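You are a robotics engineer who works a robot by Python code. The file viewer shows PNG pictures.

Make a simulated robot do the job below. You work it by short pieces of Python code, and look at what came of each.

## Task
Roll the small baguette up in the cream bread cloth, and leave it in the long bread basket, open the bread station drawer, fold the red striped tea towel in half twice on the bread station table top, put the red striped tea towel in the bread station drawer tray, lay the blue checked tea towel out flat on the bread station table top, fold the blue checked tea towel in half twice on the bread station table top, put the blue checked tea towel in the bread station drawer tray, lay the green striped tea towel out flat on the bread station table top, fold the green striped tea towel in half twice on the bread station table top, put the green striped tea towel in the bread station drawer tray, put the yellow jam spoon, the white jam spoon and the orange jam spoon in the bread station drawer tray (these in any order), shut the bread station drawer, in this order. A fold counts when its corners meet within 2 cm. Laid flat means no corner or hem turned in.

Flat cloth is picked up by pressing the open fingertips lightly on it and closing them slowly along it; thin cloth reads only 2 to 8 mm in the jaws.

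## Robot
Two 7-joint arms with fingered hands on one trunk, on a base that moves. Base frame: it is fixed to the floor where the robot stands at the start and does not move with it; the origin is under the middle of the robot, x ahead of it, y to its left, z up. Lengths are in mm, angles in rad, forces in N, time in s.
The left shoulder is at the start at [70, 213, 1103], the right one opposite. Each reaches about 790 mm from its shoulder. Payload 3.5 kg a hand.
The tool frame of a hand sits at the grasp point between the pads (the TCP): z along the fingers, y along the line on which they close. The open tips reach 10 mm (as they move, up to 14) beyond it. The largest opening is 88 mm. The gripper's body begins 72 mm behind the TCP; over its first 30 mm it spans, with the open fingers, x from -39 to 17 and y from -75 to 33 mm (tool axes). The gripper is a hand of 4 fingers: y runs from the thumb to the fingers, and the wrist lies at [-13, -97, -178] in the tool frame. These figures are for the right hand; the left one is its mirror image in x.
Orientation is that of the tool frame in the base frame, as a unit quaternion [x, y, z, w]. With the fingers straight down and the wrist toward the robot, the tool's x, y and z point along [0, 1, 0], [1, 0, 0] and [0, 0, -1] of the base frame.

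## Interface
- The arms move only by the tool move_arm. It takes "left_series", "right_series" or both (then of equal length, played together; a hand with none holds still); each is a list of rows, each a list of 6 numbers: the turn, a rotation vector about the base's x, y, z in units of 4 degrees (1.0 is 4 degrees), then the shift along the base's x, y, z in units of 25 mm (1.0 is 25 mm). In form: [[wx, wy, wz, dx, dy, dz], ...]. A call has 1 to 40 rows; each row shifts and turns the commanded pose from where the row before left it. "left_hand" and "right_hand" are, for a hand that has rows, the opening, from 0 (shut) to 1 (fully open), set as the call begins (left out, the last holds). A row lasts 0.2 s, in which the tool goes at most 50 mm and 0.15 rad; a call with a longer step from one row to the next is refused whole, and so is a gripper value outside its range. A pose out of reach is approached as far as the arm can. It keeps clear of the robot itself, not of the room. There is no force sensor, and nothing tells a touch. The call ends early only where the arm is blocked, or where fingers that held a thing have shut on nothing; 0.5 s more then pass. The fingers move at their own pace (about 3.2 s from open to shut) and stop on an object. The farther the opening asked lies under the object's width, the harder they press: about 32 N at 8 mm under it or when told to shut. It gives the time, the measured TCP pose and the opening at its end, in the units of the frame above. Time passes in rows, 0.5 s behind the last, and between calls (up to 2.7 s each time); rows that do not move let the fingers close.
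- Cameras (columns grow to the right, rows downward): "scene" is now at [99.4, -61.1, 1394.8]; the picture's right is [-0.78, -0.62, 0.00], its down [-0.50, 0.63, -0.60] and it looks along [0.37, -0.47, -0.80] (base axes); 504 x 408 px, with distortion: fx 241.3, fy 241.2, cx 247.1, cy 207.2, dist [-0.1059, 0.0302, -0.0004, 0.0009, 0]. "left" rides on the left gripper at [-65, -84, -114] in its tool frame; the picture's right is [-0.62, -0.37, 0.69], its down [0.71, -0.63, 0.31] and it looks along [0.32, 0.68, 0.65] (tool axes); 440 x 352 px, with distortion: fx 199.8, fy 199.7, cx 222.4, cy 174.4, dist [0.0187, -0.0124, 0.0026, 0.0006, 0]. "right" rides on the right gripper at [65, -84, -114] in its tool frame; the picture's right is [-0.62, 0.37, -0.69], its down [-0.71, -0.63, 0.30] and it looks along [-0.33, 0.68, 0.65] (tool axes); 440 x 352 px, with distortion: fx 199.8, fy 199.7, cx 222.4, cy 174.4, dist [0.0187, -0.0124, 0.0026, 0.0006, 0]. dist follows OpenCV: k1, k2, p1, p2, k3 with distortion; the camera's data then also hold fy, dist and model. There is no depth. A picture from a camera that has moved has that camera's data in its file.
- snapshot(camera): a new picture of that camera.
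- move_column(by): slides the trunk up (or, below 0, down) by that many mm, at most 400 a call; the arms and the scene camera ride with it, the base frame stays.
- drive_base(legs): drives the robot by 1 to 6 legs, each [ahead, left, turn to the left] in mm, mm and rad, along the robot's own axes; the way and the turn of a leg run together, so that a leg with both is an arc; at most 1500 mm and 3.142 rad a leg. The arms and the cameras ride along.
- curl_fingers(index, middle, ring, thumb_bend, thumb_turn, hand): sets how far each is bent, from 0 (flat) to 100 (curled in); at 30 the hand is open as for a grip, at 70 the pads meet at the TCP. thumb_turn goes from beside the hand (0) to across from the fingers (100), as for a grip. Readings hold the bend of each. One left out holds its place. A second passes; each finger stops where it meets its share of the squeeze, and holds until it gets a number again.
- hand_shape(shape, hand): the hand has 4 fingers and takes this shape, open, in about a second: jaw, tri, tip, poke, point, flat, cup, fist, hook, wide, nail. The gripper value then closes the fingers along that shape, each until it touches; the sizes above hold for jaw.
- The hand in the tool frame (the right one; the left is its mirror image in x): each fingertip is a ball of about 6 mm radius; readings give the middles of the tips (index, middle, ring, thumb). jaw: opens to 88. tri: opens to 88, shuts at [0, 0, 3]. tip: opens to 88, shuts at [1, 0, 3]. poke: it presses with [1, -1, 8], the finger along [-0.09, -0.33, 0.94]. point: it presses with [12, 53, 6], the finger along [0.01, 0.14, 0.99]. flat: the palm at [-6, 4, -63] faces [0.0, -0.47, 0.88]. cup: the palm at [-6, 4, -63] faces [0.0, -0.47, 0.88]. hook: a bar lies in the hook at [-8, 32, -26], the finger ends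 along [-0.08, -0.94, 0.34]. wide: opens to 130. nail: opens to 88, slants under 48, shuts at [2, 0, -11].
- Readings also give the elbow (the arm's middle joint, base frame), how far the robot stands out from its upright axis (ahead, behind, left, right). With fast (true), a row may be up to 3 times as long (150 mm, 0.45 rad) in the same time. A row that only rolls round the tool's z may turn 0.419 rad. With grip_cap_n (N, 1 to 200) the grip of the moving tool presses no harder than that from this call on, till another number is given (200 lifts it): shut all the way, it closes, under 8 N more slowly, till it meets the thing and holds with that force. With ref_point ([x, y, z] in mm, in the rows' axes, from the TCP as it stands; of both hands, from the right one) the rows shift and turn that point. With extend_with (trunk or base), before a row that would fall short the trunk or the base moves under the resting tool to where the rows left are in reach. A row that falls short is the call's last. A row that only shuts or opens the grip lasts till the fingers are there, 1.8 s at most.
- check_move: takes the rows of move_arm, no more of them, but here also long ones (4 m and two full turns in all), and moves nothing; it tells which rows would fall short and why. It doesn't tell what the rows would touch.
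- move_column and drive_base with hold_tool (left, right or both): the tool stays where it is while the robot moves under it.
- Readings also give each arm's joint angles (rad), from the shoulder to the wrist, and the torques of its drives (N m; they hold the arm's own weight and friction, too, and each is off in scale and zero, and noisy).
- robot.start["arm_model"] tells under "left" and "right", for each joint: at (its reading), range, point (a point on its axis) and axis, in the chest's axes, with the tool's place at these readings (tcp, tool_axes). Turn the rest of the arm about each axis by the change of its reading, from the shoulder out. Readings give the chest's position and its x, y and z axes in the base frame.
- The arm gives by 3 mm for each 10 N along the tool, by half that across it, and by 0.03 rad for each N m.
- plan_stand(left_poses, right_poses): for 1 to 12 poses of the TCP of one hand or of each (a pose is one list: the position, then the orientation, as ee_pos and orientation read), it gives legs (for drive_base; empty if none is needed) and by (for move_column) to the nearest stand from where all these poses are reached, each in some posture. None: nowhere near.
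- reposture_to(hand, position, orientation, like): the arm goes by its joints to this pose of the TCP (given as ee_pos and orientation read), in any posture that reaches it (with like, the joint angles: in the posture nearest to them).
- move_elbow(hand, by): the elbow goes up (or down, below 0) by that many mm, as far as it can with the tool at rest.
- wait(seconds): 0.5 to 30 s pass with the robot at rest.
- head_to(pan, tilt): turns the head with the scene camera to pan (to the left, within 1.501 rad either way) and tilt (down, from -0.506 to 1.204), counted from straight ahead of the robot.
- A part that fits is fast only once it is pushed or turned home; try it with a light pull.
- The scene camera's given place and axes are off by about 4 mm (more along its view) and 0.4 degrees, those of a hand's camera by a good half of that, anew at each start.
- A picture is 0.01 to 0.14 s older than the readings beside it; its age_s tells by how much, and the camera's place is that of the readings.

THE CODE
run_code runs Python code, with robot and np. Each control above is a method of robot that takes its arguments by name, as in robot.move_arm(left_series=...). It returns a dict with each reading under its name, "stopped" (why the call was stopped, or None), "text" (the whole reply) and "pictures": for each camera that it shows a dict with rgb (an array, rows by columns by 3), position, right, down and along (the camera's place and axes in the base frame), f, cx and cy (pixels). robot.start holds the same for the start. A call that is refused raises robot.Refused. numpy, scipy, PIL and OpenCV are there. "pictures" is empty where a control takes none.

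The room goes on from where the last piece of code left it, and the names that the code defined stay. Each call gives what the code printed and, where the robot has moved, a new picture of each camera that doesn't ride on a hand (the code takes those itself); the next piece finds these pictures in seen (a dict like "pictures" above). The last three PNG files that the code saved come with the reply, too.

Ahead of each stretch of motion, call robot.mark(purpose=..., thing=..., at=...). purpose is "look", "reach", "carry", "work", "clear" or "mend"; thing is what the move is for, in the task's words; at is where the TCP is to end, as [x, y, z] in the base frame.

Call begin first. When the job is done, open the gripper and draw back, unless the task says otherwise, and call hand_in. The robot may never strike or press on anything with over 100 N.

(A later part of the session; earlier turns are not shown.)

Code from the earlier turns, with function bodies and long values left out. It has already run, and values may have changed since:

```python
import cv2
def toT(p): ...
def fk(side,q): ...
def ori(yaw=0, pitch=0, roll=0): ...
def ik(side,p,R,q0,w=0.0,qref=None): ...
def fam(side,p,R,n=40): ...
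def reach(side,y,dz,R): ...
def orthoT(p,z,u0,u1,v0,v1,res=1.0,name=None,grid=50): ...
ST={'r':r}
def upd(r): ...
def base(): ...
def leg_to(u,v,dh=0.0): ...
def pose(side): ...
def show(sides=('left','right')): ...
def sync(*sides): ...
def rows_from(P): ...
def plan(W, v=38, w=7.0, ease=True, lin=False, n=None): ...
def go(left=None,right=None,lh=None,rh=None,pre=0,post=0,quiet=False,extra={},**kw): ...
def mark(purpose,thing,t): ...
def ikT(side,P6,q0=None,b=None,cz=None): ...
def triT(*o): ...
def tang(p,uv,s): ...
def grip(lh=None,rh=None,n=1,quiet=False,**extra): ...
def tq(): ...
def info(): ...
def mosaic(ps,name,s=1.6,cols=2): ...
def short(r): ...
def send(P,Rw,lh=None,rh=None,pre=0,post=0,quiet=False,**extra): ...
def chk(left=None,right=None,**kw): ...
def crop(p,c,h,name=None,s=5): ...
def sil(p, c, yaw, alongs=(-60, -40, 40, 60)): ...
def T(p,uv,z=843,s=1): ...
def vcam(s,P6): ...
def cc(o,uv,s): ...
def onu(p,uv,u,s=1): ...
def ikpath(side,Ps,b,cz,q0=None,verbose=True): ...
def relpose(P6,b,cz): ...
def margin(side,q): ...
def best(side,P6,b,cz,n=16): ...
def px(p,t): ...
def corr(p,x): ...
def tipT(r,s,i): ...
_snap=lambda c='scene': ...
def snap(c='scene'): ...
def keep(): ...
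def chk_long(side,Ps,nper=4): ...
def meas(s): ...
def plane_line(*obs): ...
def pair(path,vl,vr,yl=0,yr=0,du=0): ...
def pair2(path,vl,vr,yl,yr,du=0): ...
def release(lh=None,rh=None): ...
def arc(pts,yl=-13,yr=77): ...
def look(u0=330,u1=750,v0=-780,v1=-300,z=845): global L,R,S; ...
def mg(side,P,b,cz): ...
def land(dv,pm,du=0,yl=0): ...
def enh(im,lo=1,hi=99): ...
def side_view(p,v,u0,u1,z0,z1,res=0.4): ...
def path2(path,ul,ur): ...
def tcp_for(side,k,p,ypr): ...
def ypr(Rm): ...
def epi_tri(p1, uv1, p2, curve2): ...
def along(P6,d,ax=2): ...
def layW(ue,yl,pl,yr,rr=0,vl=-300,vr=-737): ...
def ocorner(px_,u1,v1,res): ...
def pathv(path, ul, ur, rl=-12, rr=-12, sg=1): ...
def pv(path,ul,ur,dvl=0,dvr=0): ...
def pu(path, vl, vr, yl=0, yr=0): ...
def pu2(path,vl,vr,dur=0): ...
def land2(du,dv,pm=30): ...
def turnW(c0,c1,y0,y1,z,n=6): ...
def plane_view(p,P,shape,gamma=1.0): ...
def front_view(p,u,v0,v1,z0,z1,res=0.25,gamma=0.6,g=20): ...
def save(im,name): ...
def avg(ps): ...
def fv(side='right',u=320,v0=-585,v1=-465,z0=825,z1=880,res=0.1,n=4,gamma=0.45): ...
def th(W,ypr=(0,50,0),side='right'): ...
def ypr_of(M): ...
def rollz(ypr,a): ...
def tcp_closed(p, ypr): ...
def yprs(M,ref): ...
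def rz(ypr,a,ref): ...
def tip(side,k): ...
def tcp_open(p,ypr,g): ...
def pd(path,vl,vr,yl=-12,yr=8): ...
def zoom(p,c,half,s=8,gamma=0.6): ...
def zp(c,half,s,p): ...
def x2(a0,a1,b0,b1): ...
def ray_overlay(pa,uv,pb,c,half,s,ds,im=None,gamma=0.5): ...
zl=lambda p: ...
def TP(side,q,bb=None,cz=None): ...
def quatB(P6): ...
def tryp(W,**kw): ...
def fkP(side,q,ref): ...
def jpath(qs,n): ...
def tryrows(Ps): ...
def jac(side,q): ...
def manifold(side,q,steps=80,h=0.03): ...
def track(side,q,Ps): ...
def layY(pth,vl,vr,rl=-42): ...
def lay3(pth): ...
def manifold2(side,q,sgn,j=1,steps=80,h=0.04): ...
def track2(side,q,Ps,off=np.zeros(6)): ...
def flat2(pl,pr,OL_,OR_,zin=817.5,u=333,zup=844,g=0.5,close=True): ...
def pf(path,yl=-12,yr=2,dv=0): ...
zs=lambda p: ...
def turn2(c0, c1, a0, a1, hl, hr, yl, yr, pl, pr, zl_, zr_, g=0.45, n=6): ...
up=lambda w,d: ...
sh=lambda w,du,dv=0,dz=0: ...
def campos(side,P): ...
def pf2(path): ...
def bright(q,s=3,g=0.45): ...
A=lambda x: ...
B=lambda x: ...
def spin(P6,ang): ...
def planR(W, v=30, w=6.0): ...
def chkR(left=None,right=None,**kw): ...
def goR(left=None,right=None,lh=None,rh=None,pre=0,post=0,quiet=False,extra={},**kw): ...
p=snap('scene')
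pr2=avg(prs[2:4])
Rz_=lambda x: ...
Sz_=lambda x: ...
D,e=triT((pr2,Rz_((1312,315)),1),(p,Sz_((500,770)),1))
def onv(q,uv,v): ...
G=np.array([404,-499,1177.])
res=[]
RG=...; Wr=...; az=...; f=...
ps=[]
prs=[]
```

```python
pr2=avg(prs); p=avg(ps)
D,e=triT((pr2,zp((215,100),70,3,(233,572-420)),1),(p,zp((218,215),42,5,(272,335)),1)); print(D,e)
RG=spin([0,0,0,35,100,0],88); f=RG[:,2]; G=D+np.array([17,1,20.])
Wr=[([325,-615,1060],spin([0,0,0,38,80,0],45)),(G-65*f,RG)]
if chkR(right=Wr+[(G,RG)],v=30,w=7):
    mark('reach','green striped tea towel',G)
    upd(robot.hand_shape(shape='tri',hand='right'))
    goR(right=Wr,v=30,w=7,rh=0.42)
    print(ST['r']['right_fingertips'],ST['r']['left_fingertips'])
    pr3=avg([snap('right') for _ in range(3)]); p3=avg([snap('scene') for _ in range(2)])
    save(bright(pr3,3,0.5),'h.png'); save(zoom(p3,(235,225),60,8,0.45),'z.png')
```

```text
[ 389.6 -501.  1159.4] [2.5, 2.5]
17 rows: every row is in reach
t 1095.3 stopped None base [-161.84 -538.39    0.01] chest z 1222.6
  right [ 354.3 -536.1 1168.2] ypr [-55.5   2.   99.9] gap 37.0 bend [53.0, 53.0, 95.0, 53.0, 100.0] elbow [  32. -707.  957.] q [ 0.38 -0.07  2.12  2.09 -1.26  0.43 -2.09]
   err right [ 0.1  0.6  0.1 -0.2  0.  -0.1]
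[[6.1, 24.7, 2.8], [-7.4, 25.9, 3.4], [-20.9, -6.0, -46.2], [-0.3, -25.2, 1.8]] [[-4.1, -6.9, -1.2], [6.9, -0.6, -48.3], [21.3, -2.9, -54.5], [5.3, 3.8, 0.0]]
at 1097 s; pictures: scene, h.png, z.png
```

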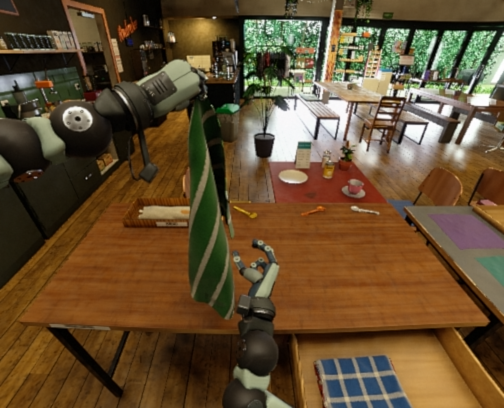

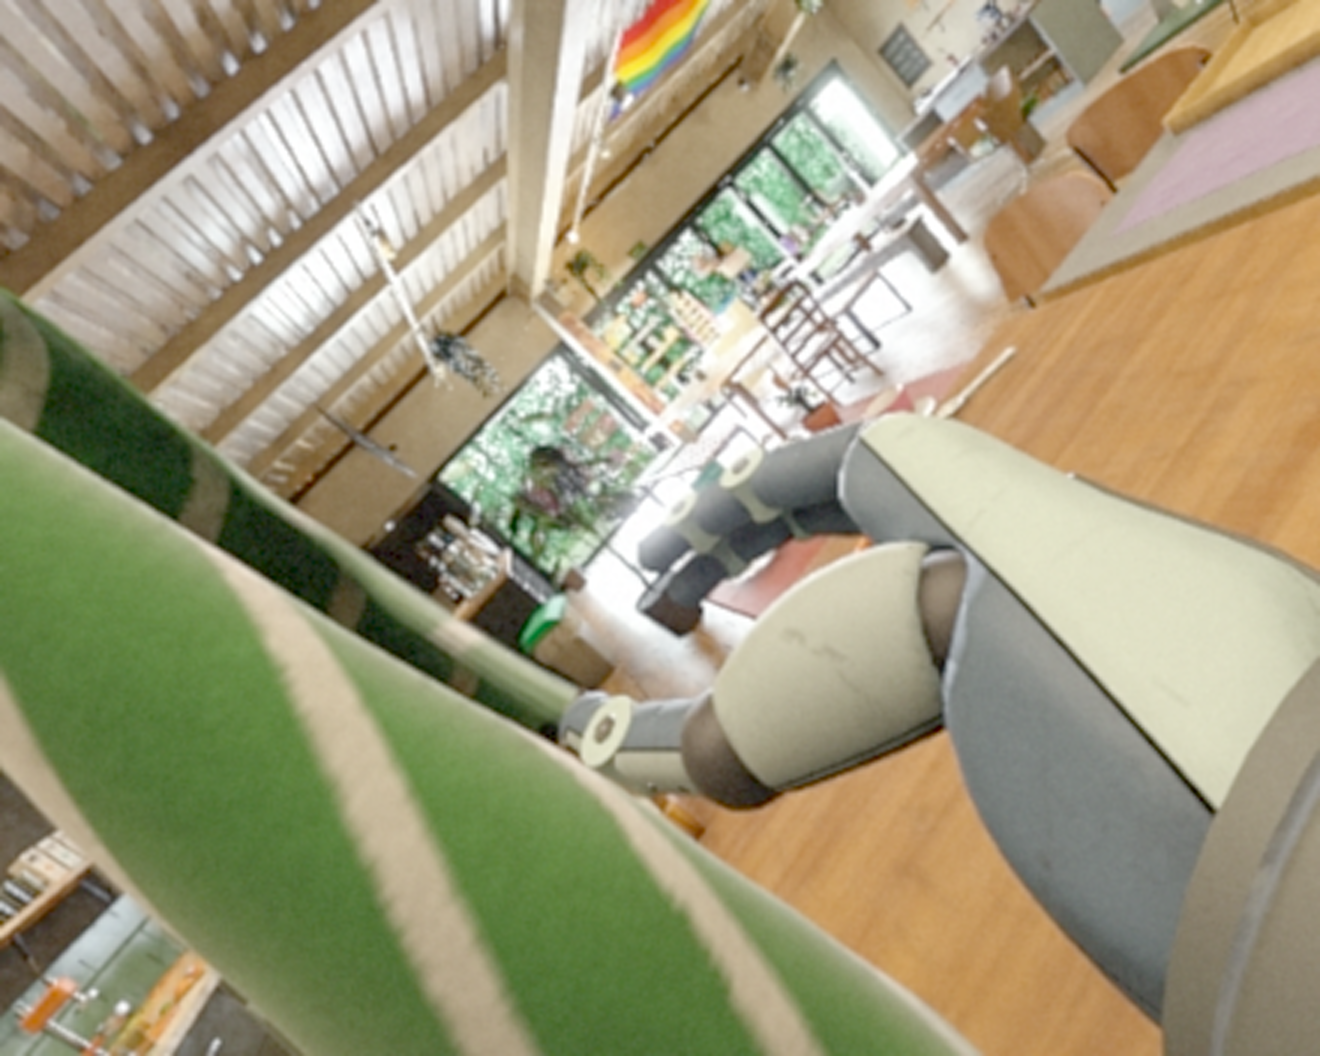

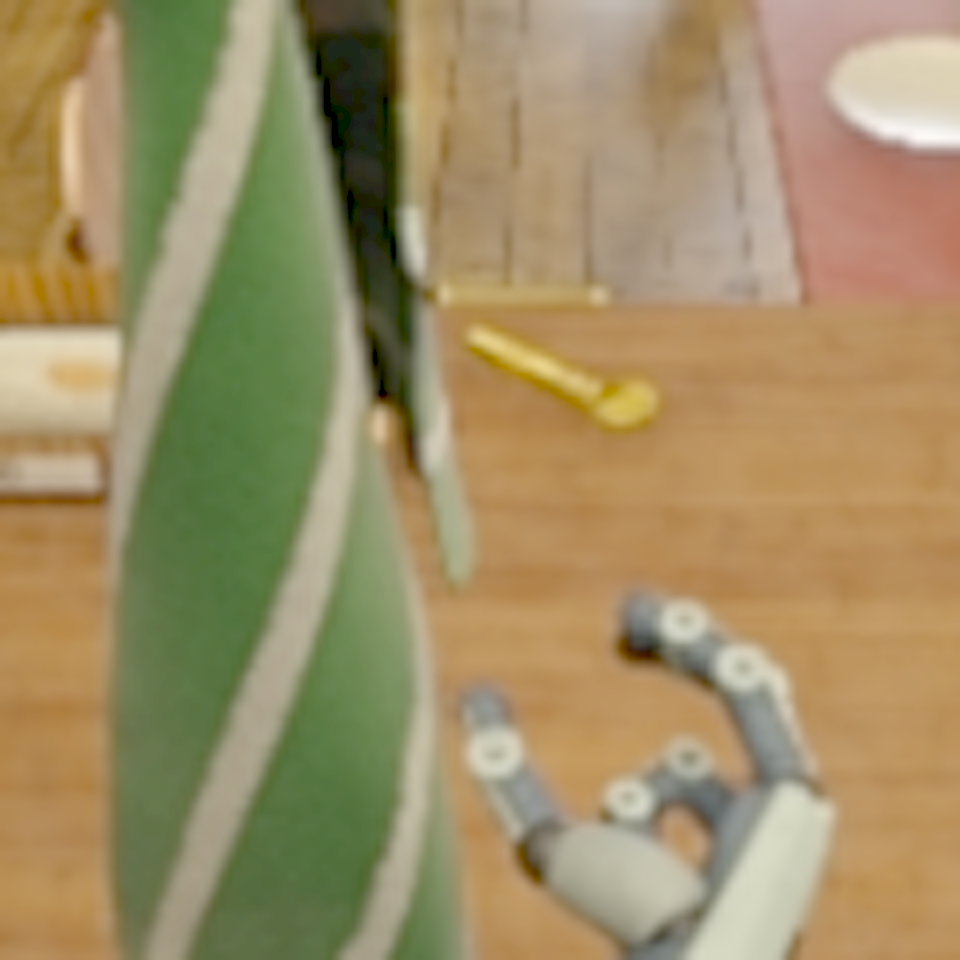

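```python
uvD=zp((215,100),70,3,(233,572-420))
im=bright(pr3,3,0.5)
c=toT(pr2['position']); d=T(pr2,uvD,1160)-c
for s in np.arange(0.9,1.12,0.02):
    X=c+d*s; q=px(pr3,X); cv2.circle(im,(int(q[0]*3+1),int(q[1]*3+1)),3,(255,0,0),-1); print(round(s,2),X.round(0),np.round(q,1),np.round(px(p3,X),1))
print(zp((235,225),60,8,(458,585)),tip('right',3),px(p3,tip('right',3)),zp((235,225),60,8,(483,705)))
save(im[480:900,350:850].repeat(2,0).repeat(2,1),'h.png')
```

```text
0.9 [ 368. -514. 1136.] [218.5 253.7] [235.4 254.4]
0.92 [ 372. -510. 1140.] [210.8 251.3] [234.1 251.5]
0.94 [ 377. -507. 1145.] [203.3 248.9] [232.7 248.6]
0.96 [ 381. -504. 1150.] [196.1 246.6] [231.3 245.8]
0.98 [ 386. -501. 1155.] [189.  244.4] [230.  242.9]
1.0 [ 390. -498. 1160.] [182.2 242.3] [228.6 240. ]
1.02 [ 394. -495. 1165.] [175.6 240.2] [227.3 237.1]
1.04 [ 399. -492. 1170.] [169.2 238.3] [226.  234.3]
1.06 [ 403. -489. 1175.] [163.  236.3] [224.6 231.4]
1.08 [ 407. -485. 1180.] [156.9 234.4] [223.3 228.6]
1.1 [ 412. -482. 1184.] [151.  232.6] [222.  225.8]
1.12 [ 416. -479. 1189.] [145.3 230.9] [220.6 222.9]
(232.25, 238.125) [ 341.51 -514.33 1167.34] [234.87 252.95] (235.375, 253.125)
at 1097 s; pictures: h.png
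```

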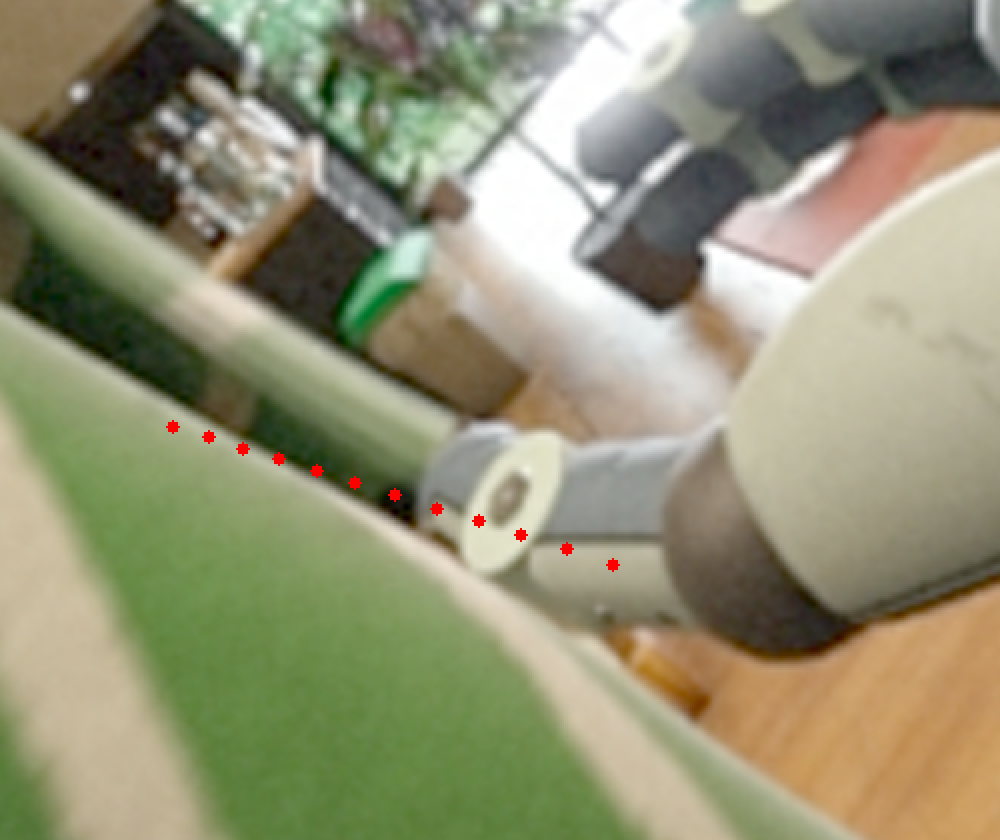

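```python
save(np.hstack([zoom(pr2,(228,112),30,12,0.5),zoom(pr3,(165,218),30,12,0.5)]),'z.png')
print(triT((pr3,(156.5,207.5),1),(p3,zp((235,225),60,8,(435,440)),1)))
```

```text
(array([ 418.1, -501. , 1196.6]), [1.5, 1.5])
at 1097 s; pictures: z.png
```

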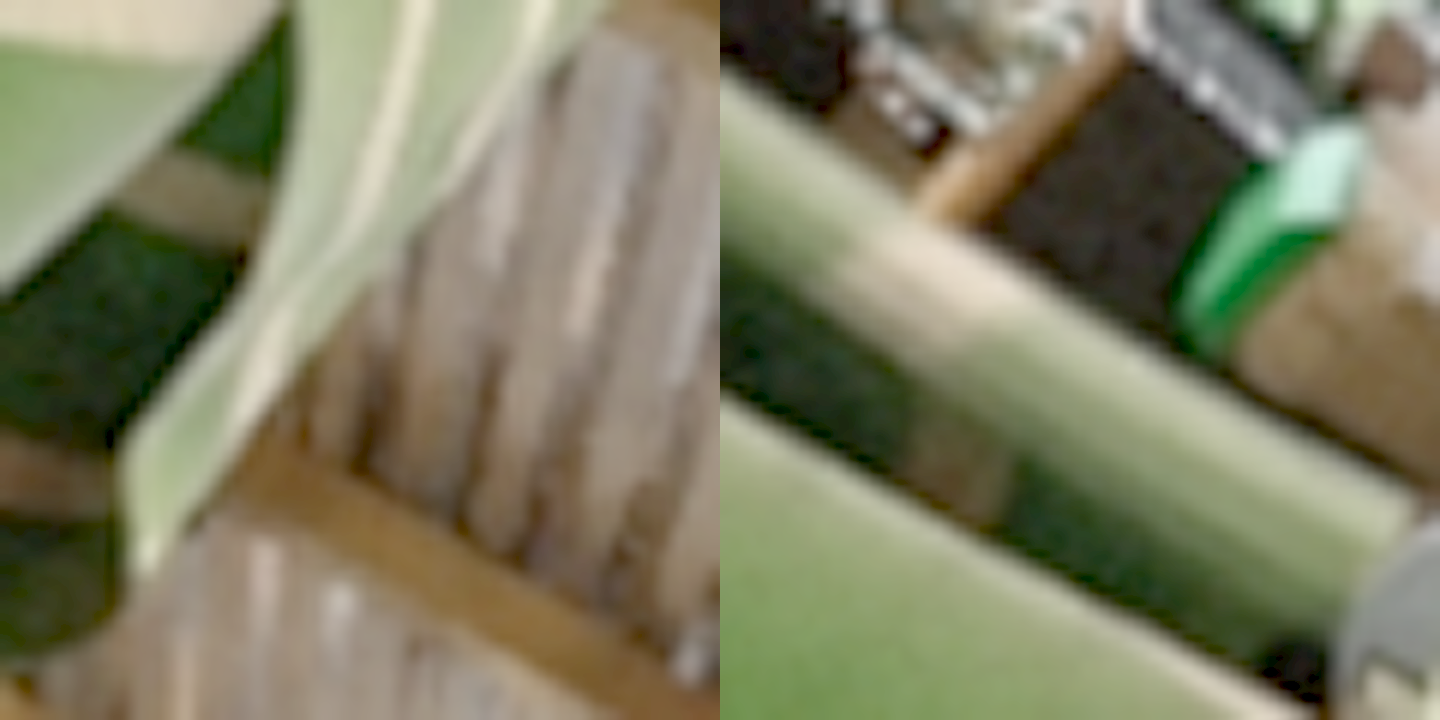

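```python
G=np.array([410,-499,1179.])
for az in (24,29,35):
    RG=spin([0,0,0,az,100,0],88)
    Wr=[(np.array([385,-510,1175.]),spin([0,0,0,(az+35)/2,100,0],88)),(G,RG)]
    ok=chkR(right=Wr,v=12,w=3)
    if ok: break
if ok:
    goR(right=Wr,v=12,w=3)
    print(tip('right',3),tip('right',0),tip('right',1))
    pr4=avg([snap('right') for _ in range(3)]); p4=avg([snap('scene') for _ in range(2)])
    save(np.hstack([zoom(pr4,(200,210),60,7,0.45),zoom(p4,(232,225),35,12,0.45)]),'z.png')
```

```text
7 rows: right hand would fall short: row 6, 7 (row 6: the arm would meet the robot's body; short by 10.0 mm and 0.035 rad; another posture of the arm reaches the last pose; with extend_with the robot looks for a place from which the rows are in reach)
7 rows: every row is in reach
t 1098.3 stopped None base [-161.84 -538.39    0.01] chest z 1223.4
  right [ 410.4 -499.1 1178.1] ypr [-61.6   2.   99.9] gap 37.0 bend [53.0, 53.0, 95.0, 53.0, 100.0] elbow [  87. -669. 1002.] q [ 0.63 -0.2   2.07  1.69 -1.39  0.44 -1.94]
   err right [ 0.4 -0.1 -0.9 -0.2  0.1 -0.1]
[ 400.05 -476.08 1177.22] [ 423.6  -519.78 1185.46] [ 426.94 -519.86 1172.31]
at 1101 s; pictures: scene, z.png
```

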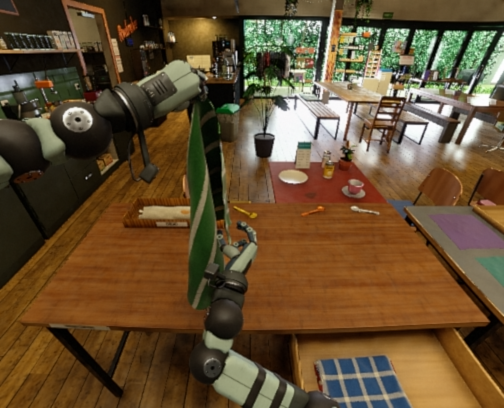

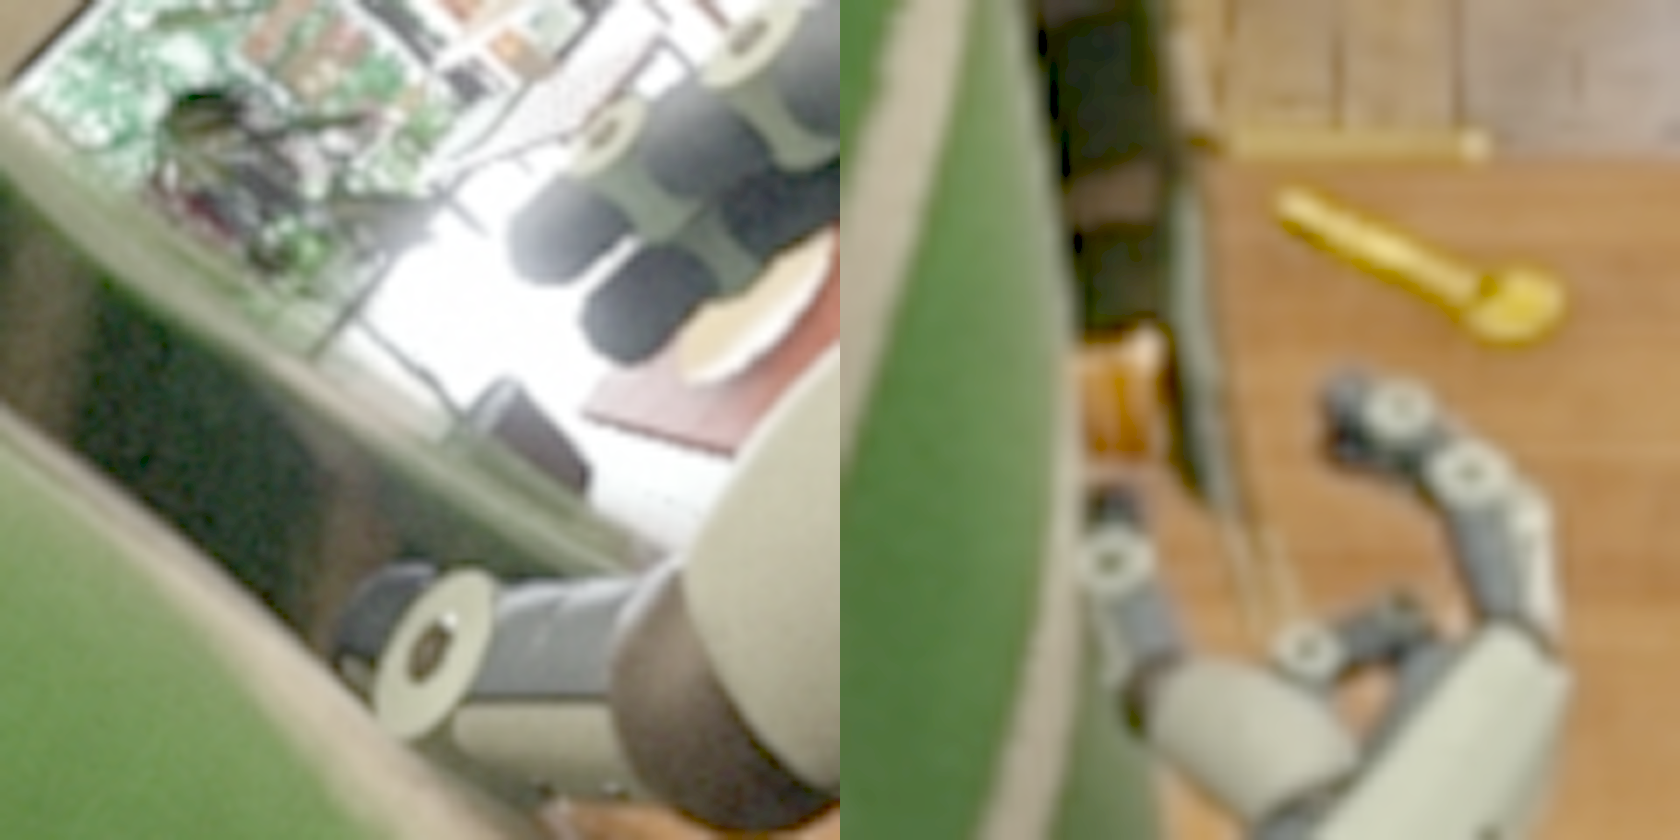

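```python
grip(rh=0,n=9,grip_cap_n=10)
print(ST['r']['left_fingertips'])
pr4=avg([snap('right') for _ in range(2)]); p4=avg([snap('scene') for _ in range(2)])
save(np.hstack([zoom(pr4,(200,210),60,7,0.45),zoom(p4,(232,225),35,12,0.45)]),'z.png')
```

```text
t 1107.4 stopped None base [-161.84 -538.39    0.01] chest z 1223.4
  right [ 410.2 -498.9 1178.2] ypr [-61.6   2.   99.9] gap 0.0 bend [71.0, 71.0, 100.0, 70.0, 100.0] elbow [  87. -669. 1002.] q [ 0.63 -0.2   2.07  1.69 -1.39  0.44 -1.94]
   tips [[7.7, 0.9, 3.5], [-5.5, 1.5, 4.6], [-20.2, -3.5, -53.7], [-0.4, -8.2, 3.8]] err [ 0.2  0.1 -0.8 -0.2  0.1 -0.1]
[[-4.1, -6.9, -1.2], [6.9, -0.6, -48.3], [21.3, -2.9, -54.5], [5.3, 3.8, 0.0]]
at 1109 s; pictures: scene, z.png
```

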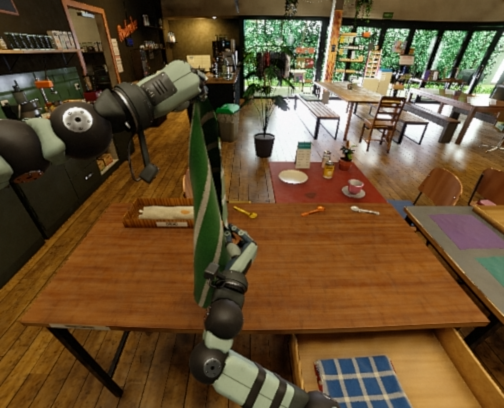

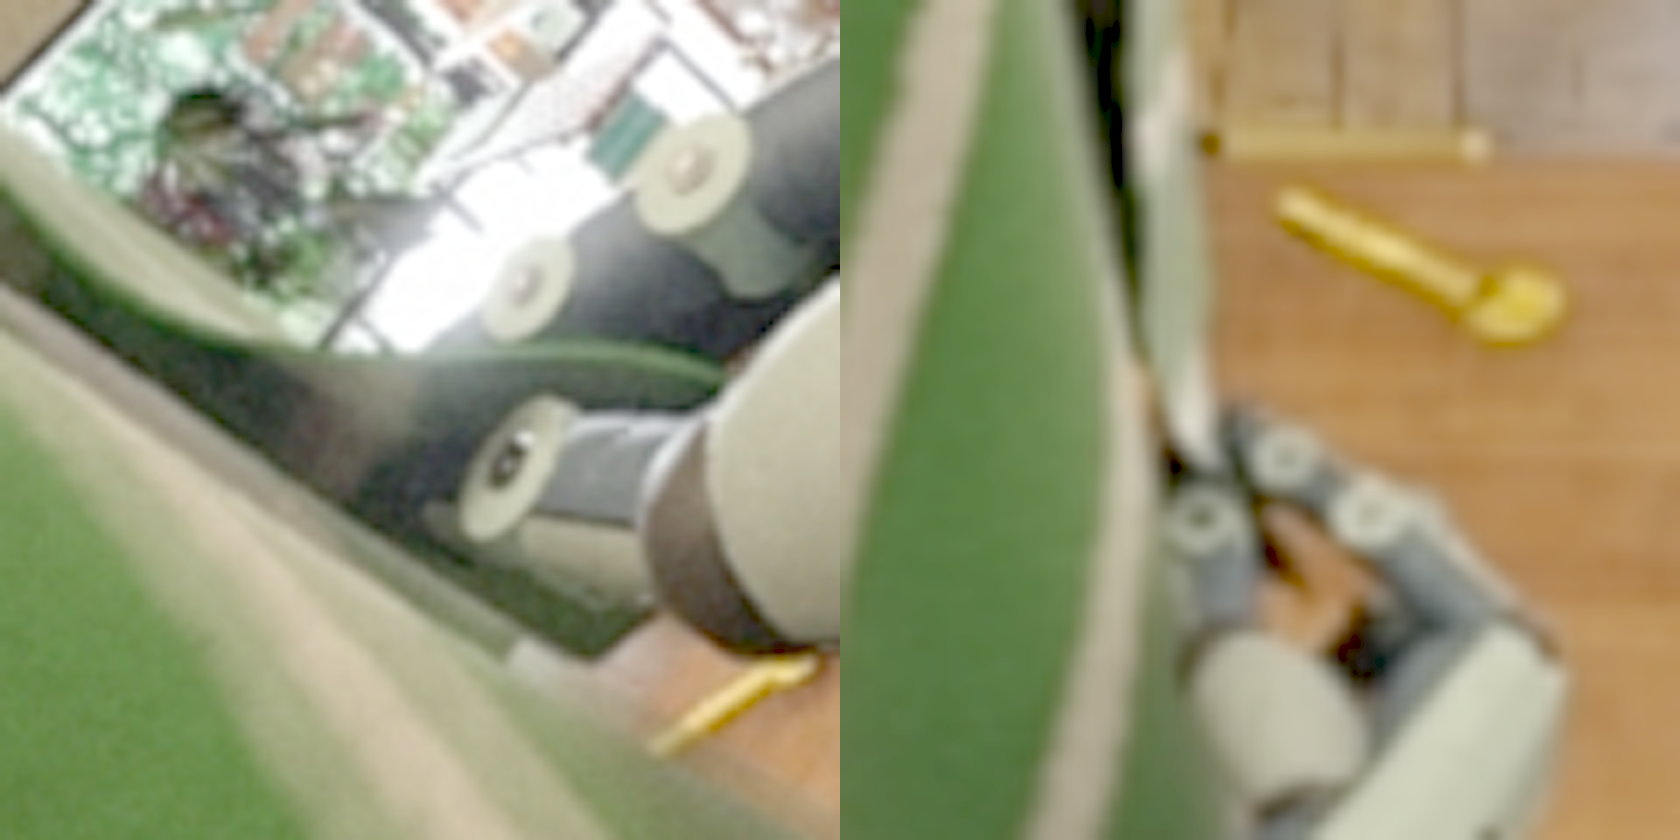

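```python
RL=lambda y,p_,s: spin([0,0,0,y,p_,0],s)
Wl=[([418,-470,1462],RL(-16,78,50)),([416,-480,1440],RL(-14,76,50)),([414,-490,1395],RL(-12,73,48)),([412,-495,1355],RL(-10,70,45))]
Wr=[([410,-612,1216],RL(24,92,60)),([410,-726,1298],RL(16,82,30)),([410,-770,1346],RL(12,74,10)),([410,-779,1355],RL(10,70,0))]
print([round(float(np.linalg.norm(np.array(a[0])-b[0]))) for a,b in zip(Wl,Wr)])
if chkR(left=Wl,right=Wr,v=22,w=5):
    mark('work','green striped tea towel',[410,-779,1355])
    goR(left=Wl,right=Wr,v=22,w=5)
    print(ST['r']['left_fingertips'],ST['r']['right_fingertips'])
    pl4=snap('left'); pr4=snap('right'); p4=snap('scene')
    save(np.hstack([bright(pl4,2,0.55),bright(pr4,2,0.55)]),'h.png'); save(zoom(p4,(280,220),120,4,0.5),'z.png')
```

```text
[284, 284, 284, 284]
20 rows: every row is in reach
t 1114.3 stopped None base [-161.84 -538.39    0.01] chest z 1222.6
  left [ 411.5 -495.1 1355.9] ypr [-81.4  41.7  62.7] gap 0.0 bend [74.0, 100.0, 100.0, 70.0, 100.0] elbow [  31. -204. 1463.] q [ 2.76  0.48  0.5   2.02 -0.33  0.53 -1.48]
  right [ 410.6 -778.2 1355.3] ypr [ 9.  69.8  1. ] gap 0.0 bend [71.0, 71.0, 100.0, 70.0, 100.0] elbow [   24. -1026.  1223.] q [ 1.44  1.26  2.13  2.16  0.17  0.7  -1.55]
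   err left [-0.5 -0.1  0.9 -0.3  0.  -0. ]
   err right [ 0.6  0.8  0.3 -1.  -0.2  1. ]
[[-4.1, -6.9, -1.2], [6.9, -0.6, -48.3], [21.3, -2.9, -54.5], [5.3, 3.8, 0.0]] [[7.7, 0.9, 3.5], [-5.5, 1.5, 4.6], [-21.7, -3.2, -55.7], [-0.4, -8.2, 3.8]]
at 1116 s; pictures: scene, h.png, z.png
```

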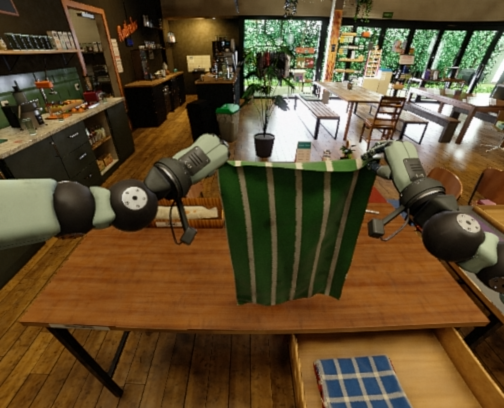

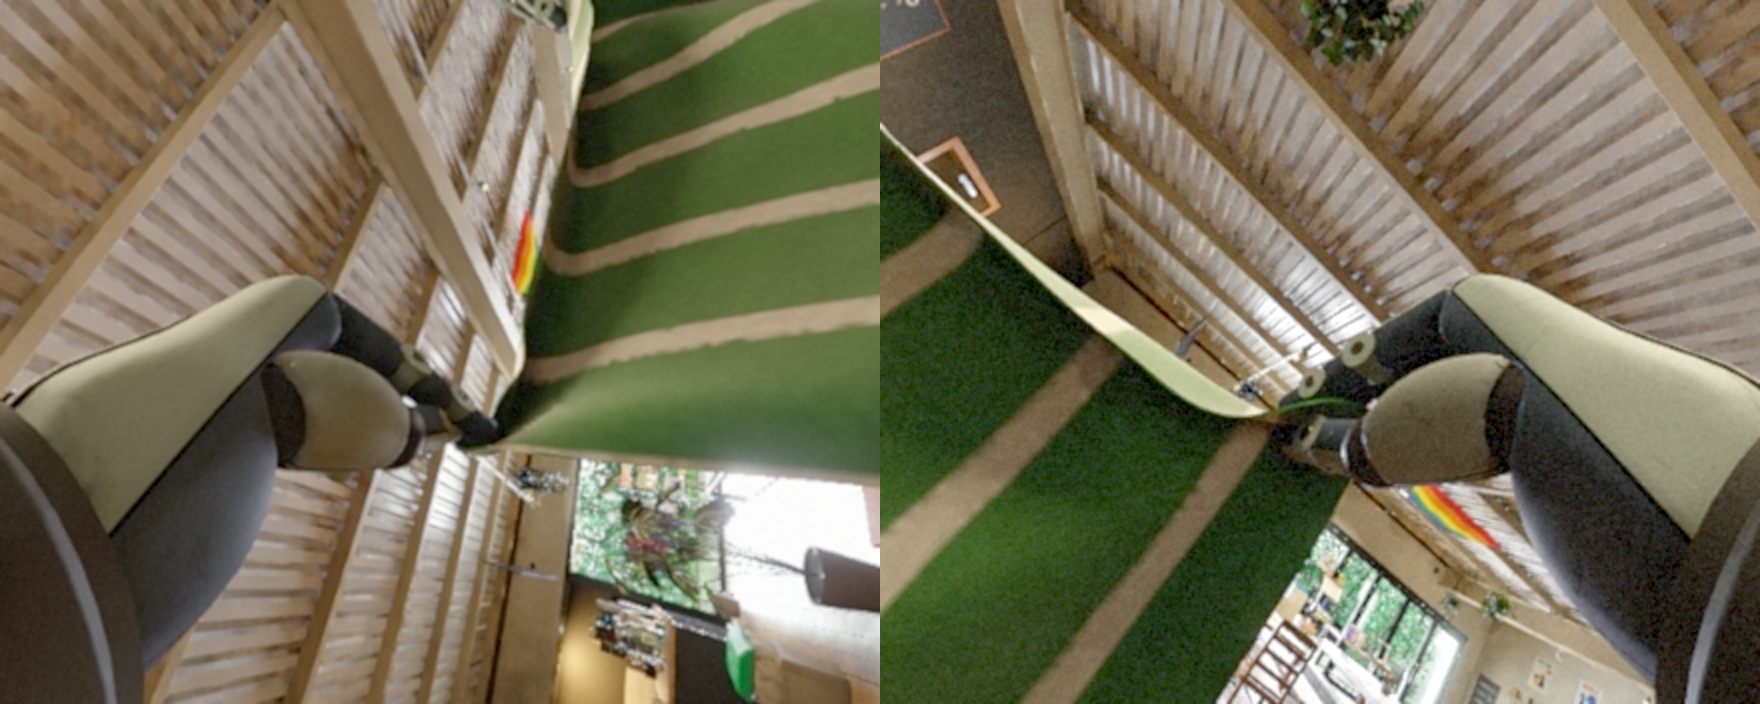

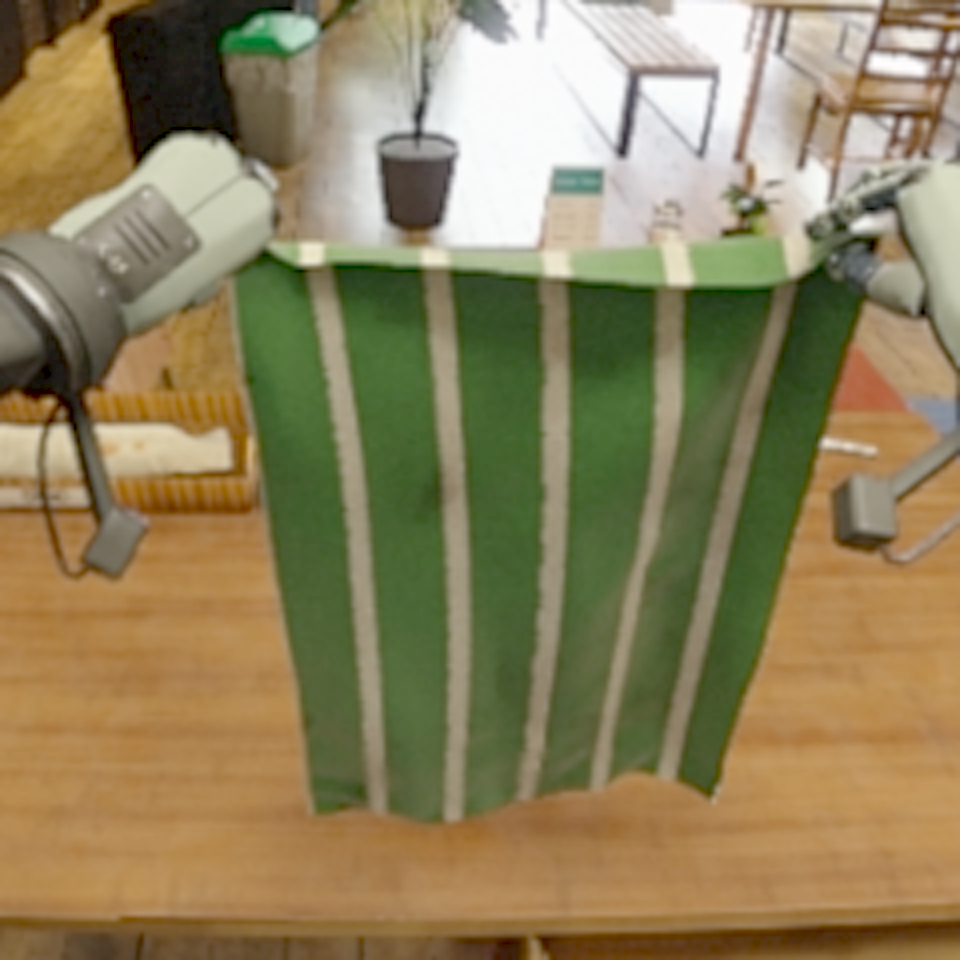

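```python
vL,vR=-494,-782
def lay(path,du=0):
    return dict(left=[([u+du,vL,z],RL(yl,p_,s)) for u,z,p_,yl,s in path],right=[([u+du,vR,z],RL(yr_,p_,0)) for (u,z,p_,yl,s),yr_ in zip(path,[4]*len(path))])
st0=[(872,1352,72,-10,45)]
st1=[(868,1328,72,-10,45),(850,1303,70,-10,45),(805,1263,66,-10,45),(718,1183,56,-10,42),(632,1103,46,-12,40)]
b=base(); du=b[0]-125
print(du)
chkR(**lay(st0+st1,du),v=30,w=5)
```

```text
-286.8373345731003
19 rows: every row is in reach
at 1116 s; pictures: scene
```

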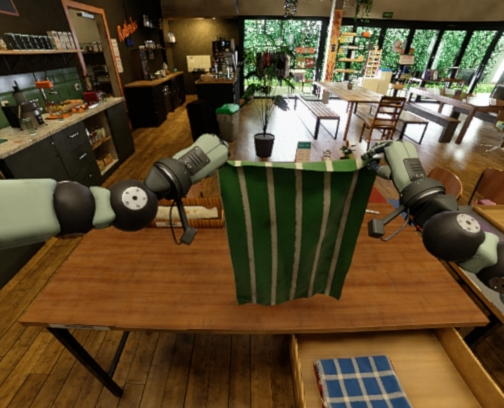

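```python
mark('carry','green striped tea towel',[872,-782,1352])
upd(robot.drive_base(legs=[leg_to(125,-540)])); sync(); show()
W=lay([(860,1355,72,-10,45)])
if chkR(**W,v=18,w=5):
    goR(**W,v=18,w=5)
    upd(robot.head_to(pan=-0.1,tilt=0.7))
    print(ST['r']['left_fingertips'],ST['r']['right_fingertips'])
    p4=snap('scene'); save(zoom(p4,(250,190),110,4,0.5),'z.png')
```

```text
t 1119.0 stopped None base [ 126.84 -540.53   -0.01] chest z 1222.8
  left [ 702.2 -505.8 1355.9] ypr [-82.1  41.5  62.8] gap 0.0 bend [74.0, 100.0, 100.0, 70.0, 100.0] elbow [ 325. -210. 1464.] q [ 2.76  0.48  0.5   2.02 -0.33  0.53 -1.48]
  right [ 698.  -788.5 1354.9] ypr [ 8.4 69.9  0.8] gap 0.0 bend [71.0, 71.0, 100.0, 70.0, 100.0] elbow [  308. -1031.  1223.] q [ 1.44  1.26  2.13  2.16  0.17  0.7  -1.55]
11 rows: every row is in reach
t 1122.5 stopped None base [ 126.84 -540.53   -0.01] chest z 1224.4
  left [ 859.7 -494.3 1355. ] ypr [-82.8  42.4  65. ] gap 0.0 bend [74.0, 100.0, 100.0, 70.0, 100.0] elbow [ 425. -262. 1405.] q [ 2.34  0.29  0.52  1.27 -0.46  0.26 -1.42]
  right [ 859.  -782.8 1354.4] ypr [ 3.2 71.8  0.9] gap 0.0 bend [71.0, 71.0, 100.0, 70.0, 100.0] elbow [ 421. -951. 1215.] q [ 1.48  0.8   2.    1.49 -0.1   0.54 -1.9 ]
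   err left [-0.3 -0.3  0.   0.   0.2 -0.3]
   err right [-1.  -0.8 -0.6 -0.8 -0.2  0.9]
[[-4.1, -6.9, -1.2], [6.9, -0.6, -48.3], [21.3, -2.9, -54.5], [5.3, 3.8, 0.0]] [[7.7, 0.9, 3.5], [-5.5, 1.5, 4.6], [-21.7, -3.2, -55.7], [-0.4, -8.2, 3.8]]
at 1125 s; pictures: scene, z.png
```

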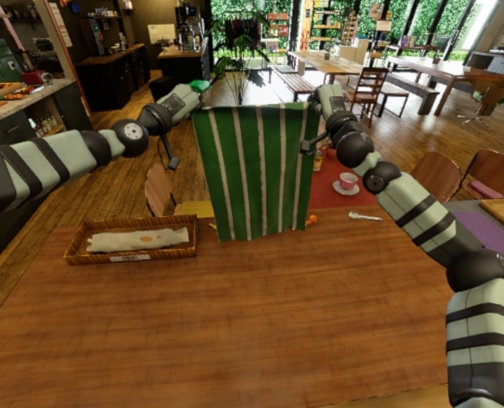

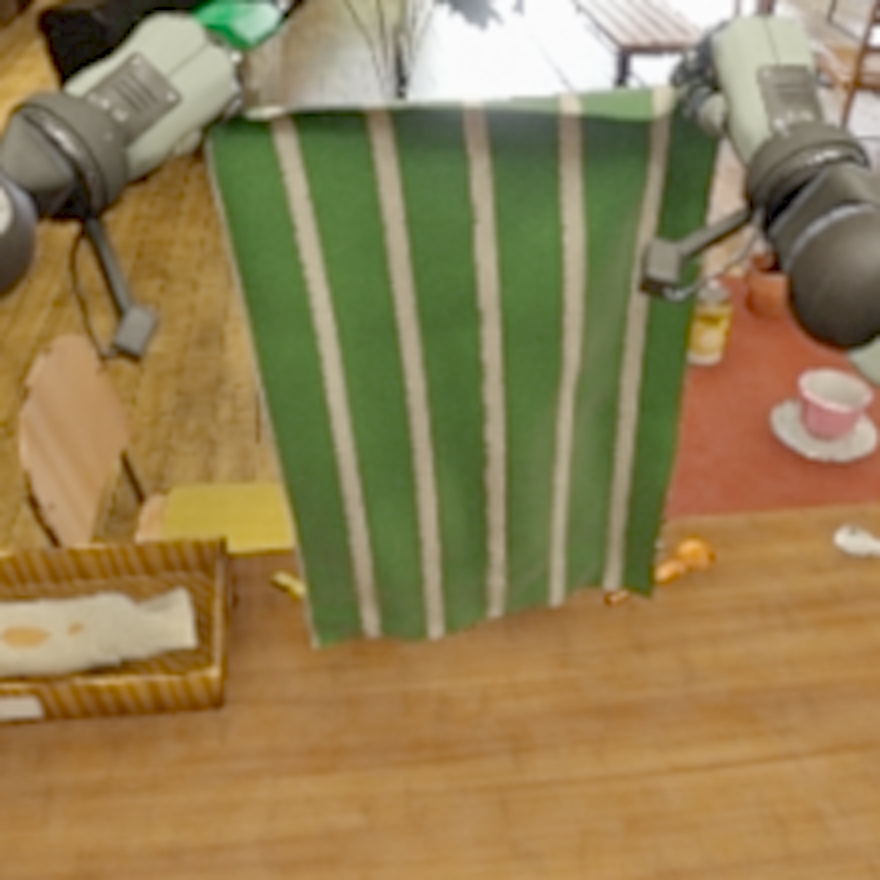

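```python
ps=[snap('scene') for _ in range(4)]
print([round(float(np.abs(ps[0]['rgb'][200:250,200:320].astype(float)-q['rgb'][200:250,200:320]).mean()),1) for q in ps])
p4=avg(ps[2:]); pl4=avg([snap('left') for _ in range(2)]); pr4=avg([snap('right') for _ in range(2)])
save(front_view(p4,865,-860,-430,820,1000,res=0.4,gamma=0.55),'f.png')
save(np.hstack([bright(pl4,2,0.55),bright(pr4,2,0.55)]),'h.png')
```

```text
[0.0, 0.7, 0.7, 0.7]
at 1127 s; pictures: f.png, h.png
```

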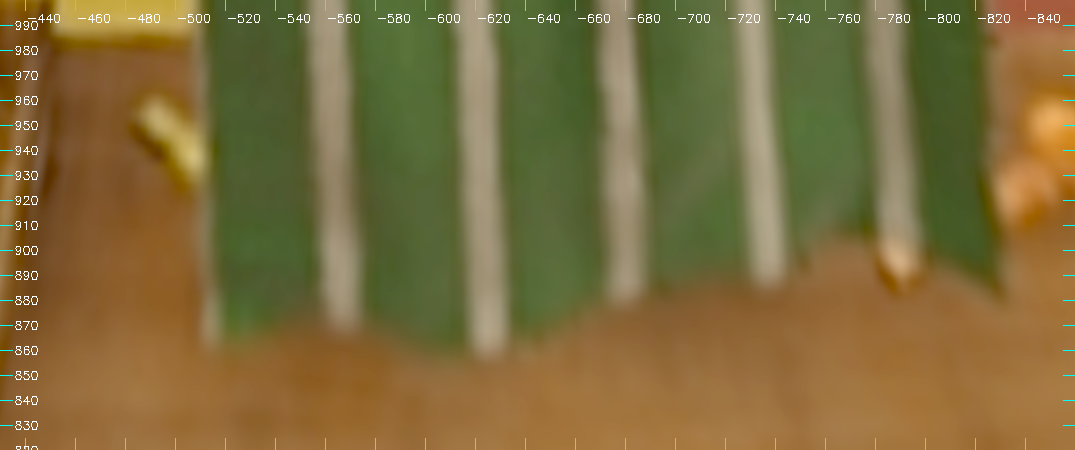

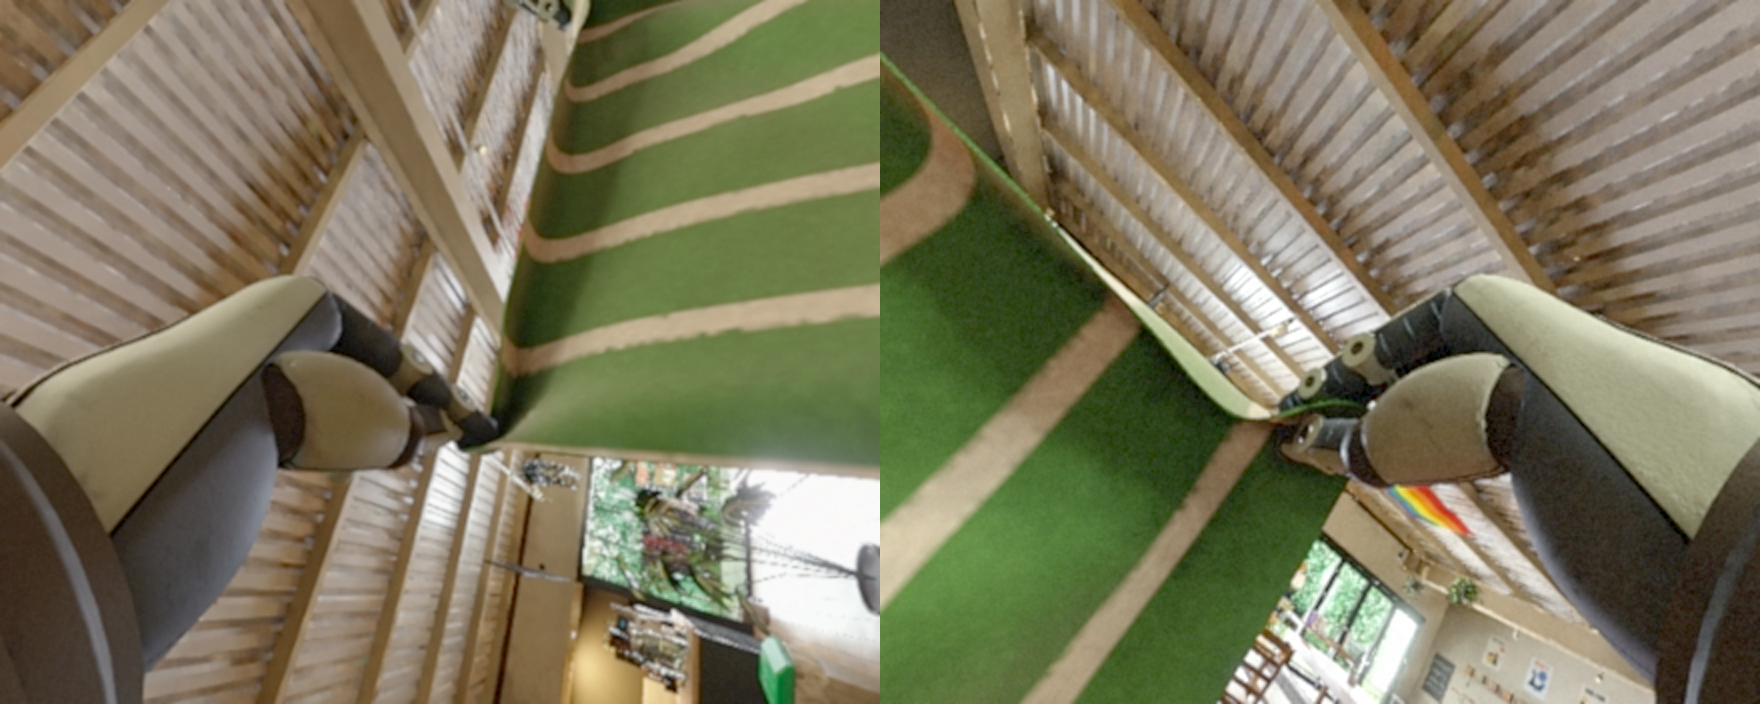

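```python
def lay2(path):
    return dict(left=[([ul,vL,zl],RL(yl,p_,s)) for ur,zr,ul,zl,p_,yl,s in path],right=[([ur,vR,zr],RL(4,p_,0)) for ur,zr,ul,zl,p_,yl,s in path])
W=lay2([(872,1338,872,1352,72,-10,45),(870,1320,870,1336,72,-10,45),(850,1300,849,1316,70,-10,45),(810,1262,806,1277,66,-10,45)])
if chkR(**W,v=11,w=5):
    mark('work','green striped tea towel',[400,-782,865])
    goR(**W,v=11,w=5,quiet=True)
    p4=avg([snap('scene') for _ in range(3)]); save(zoom(p4,(262,235),65,8,0.55),'z.png')
    o=orthoT(p4,844,720,980,-900,-420,0.5,'o.png',50)
```

```text
13 rows: every row is in reach
at 1131 s; pictures: scene, z.png, o.png
```

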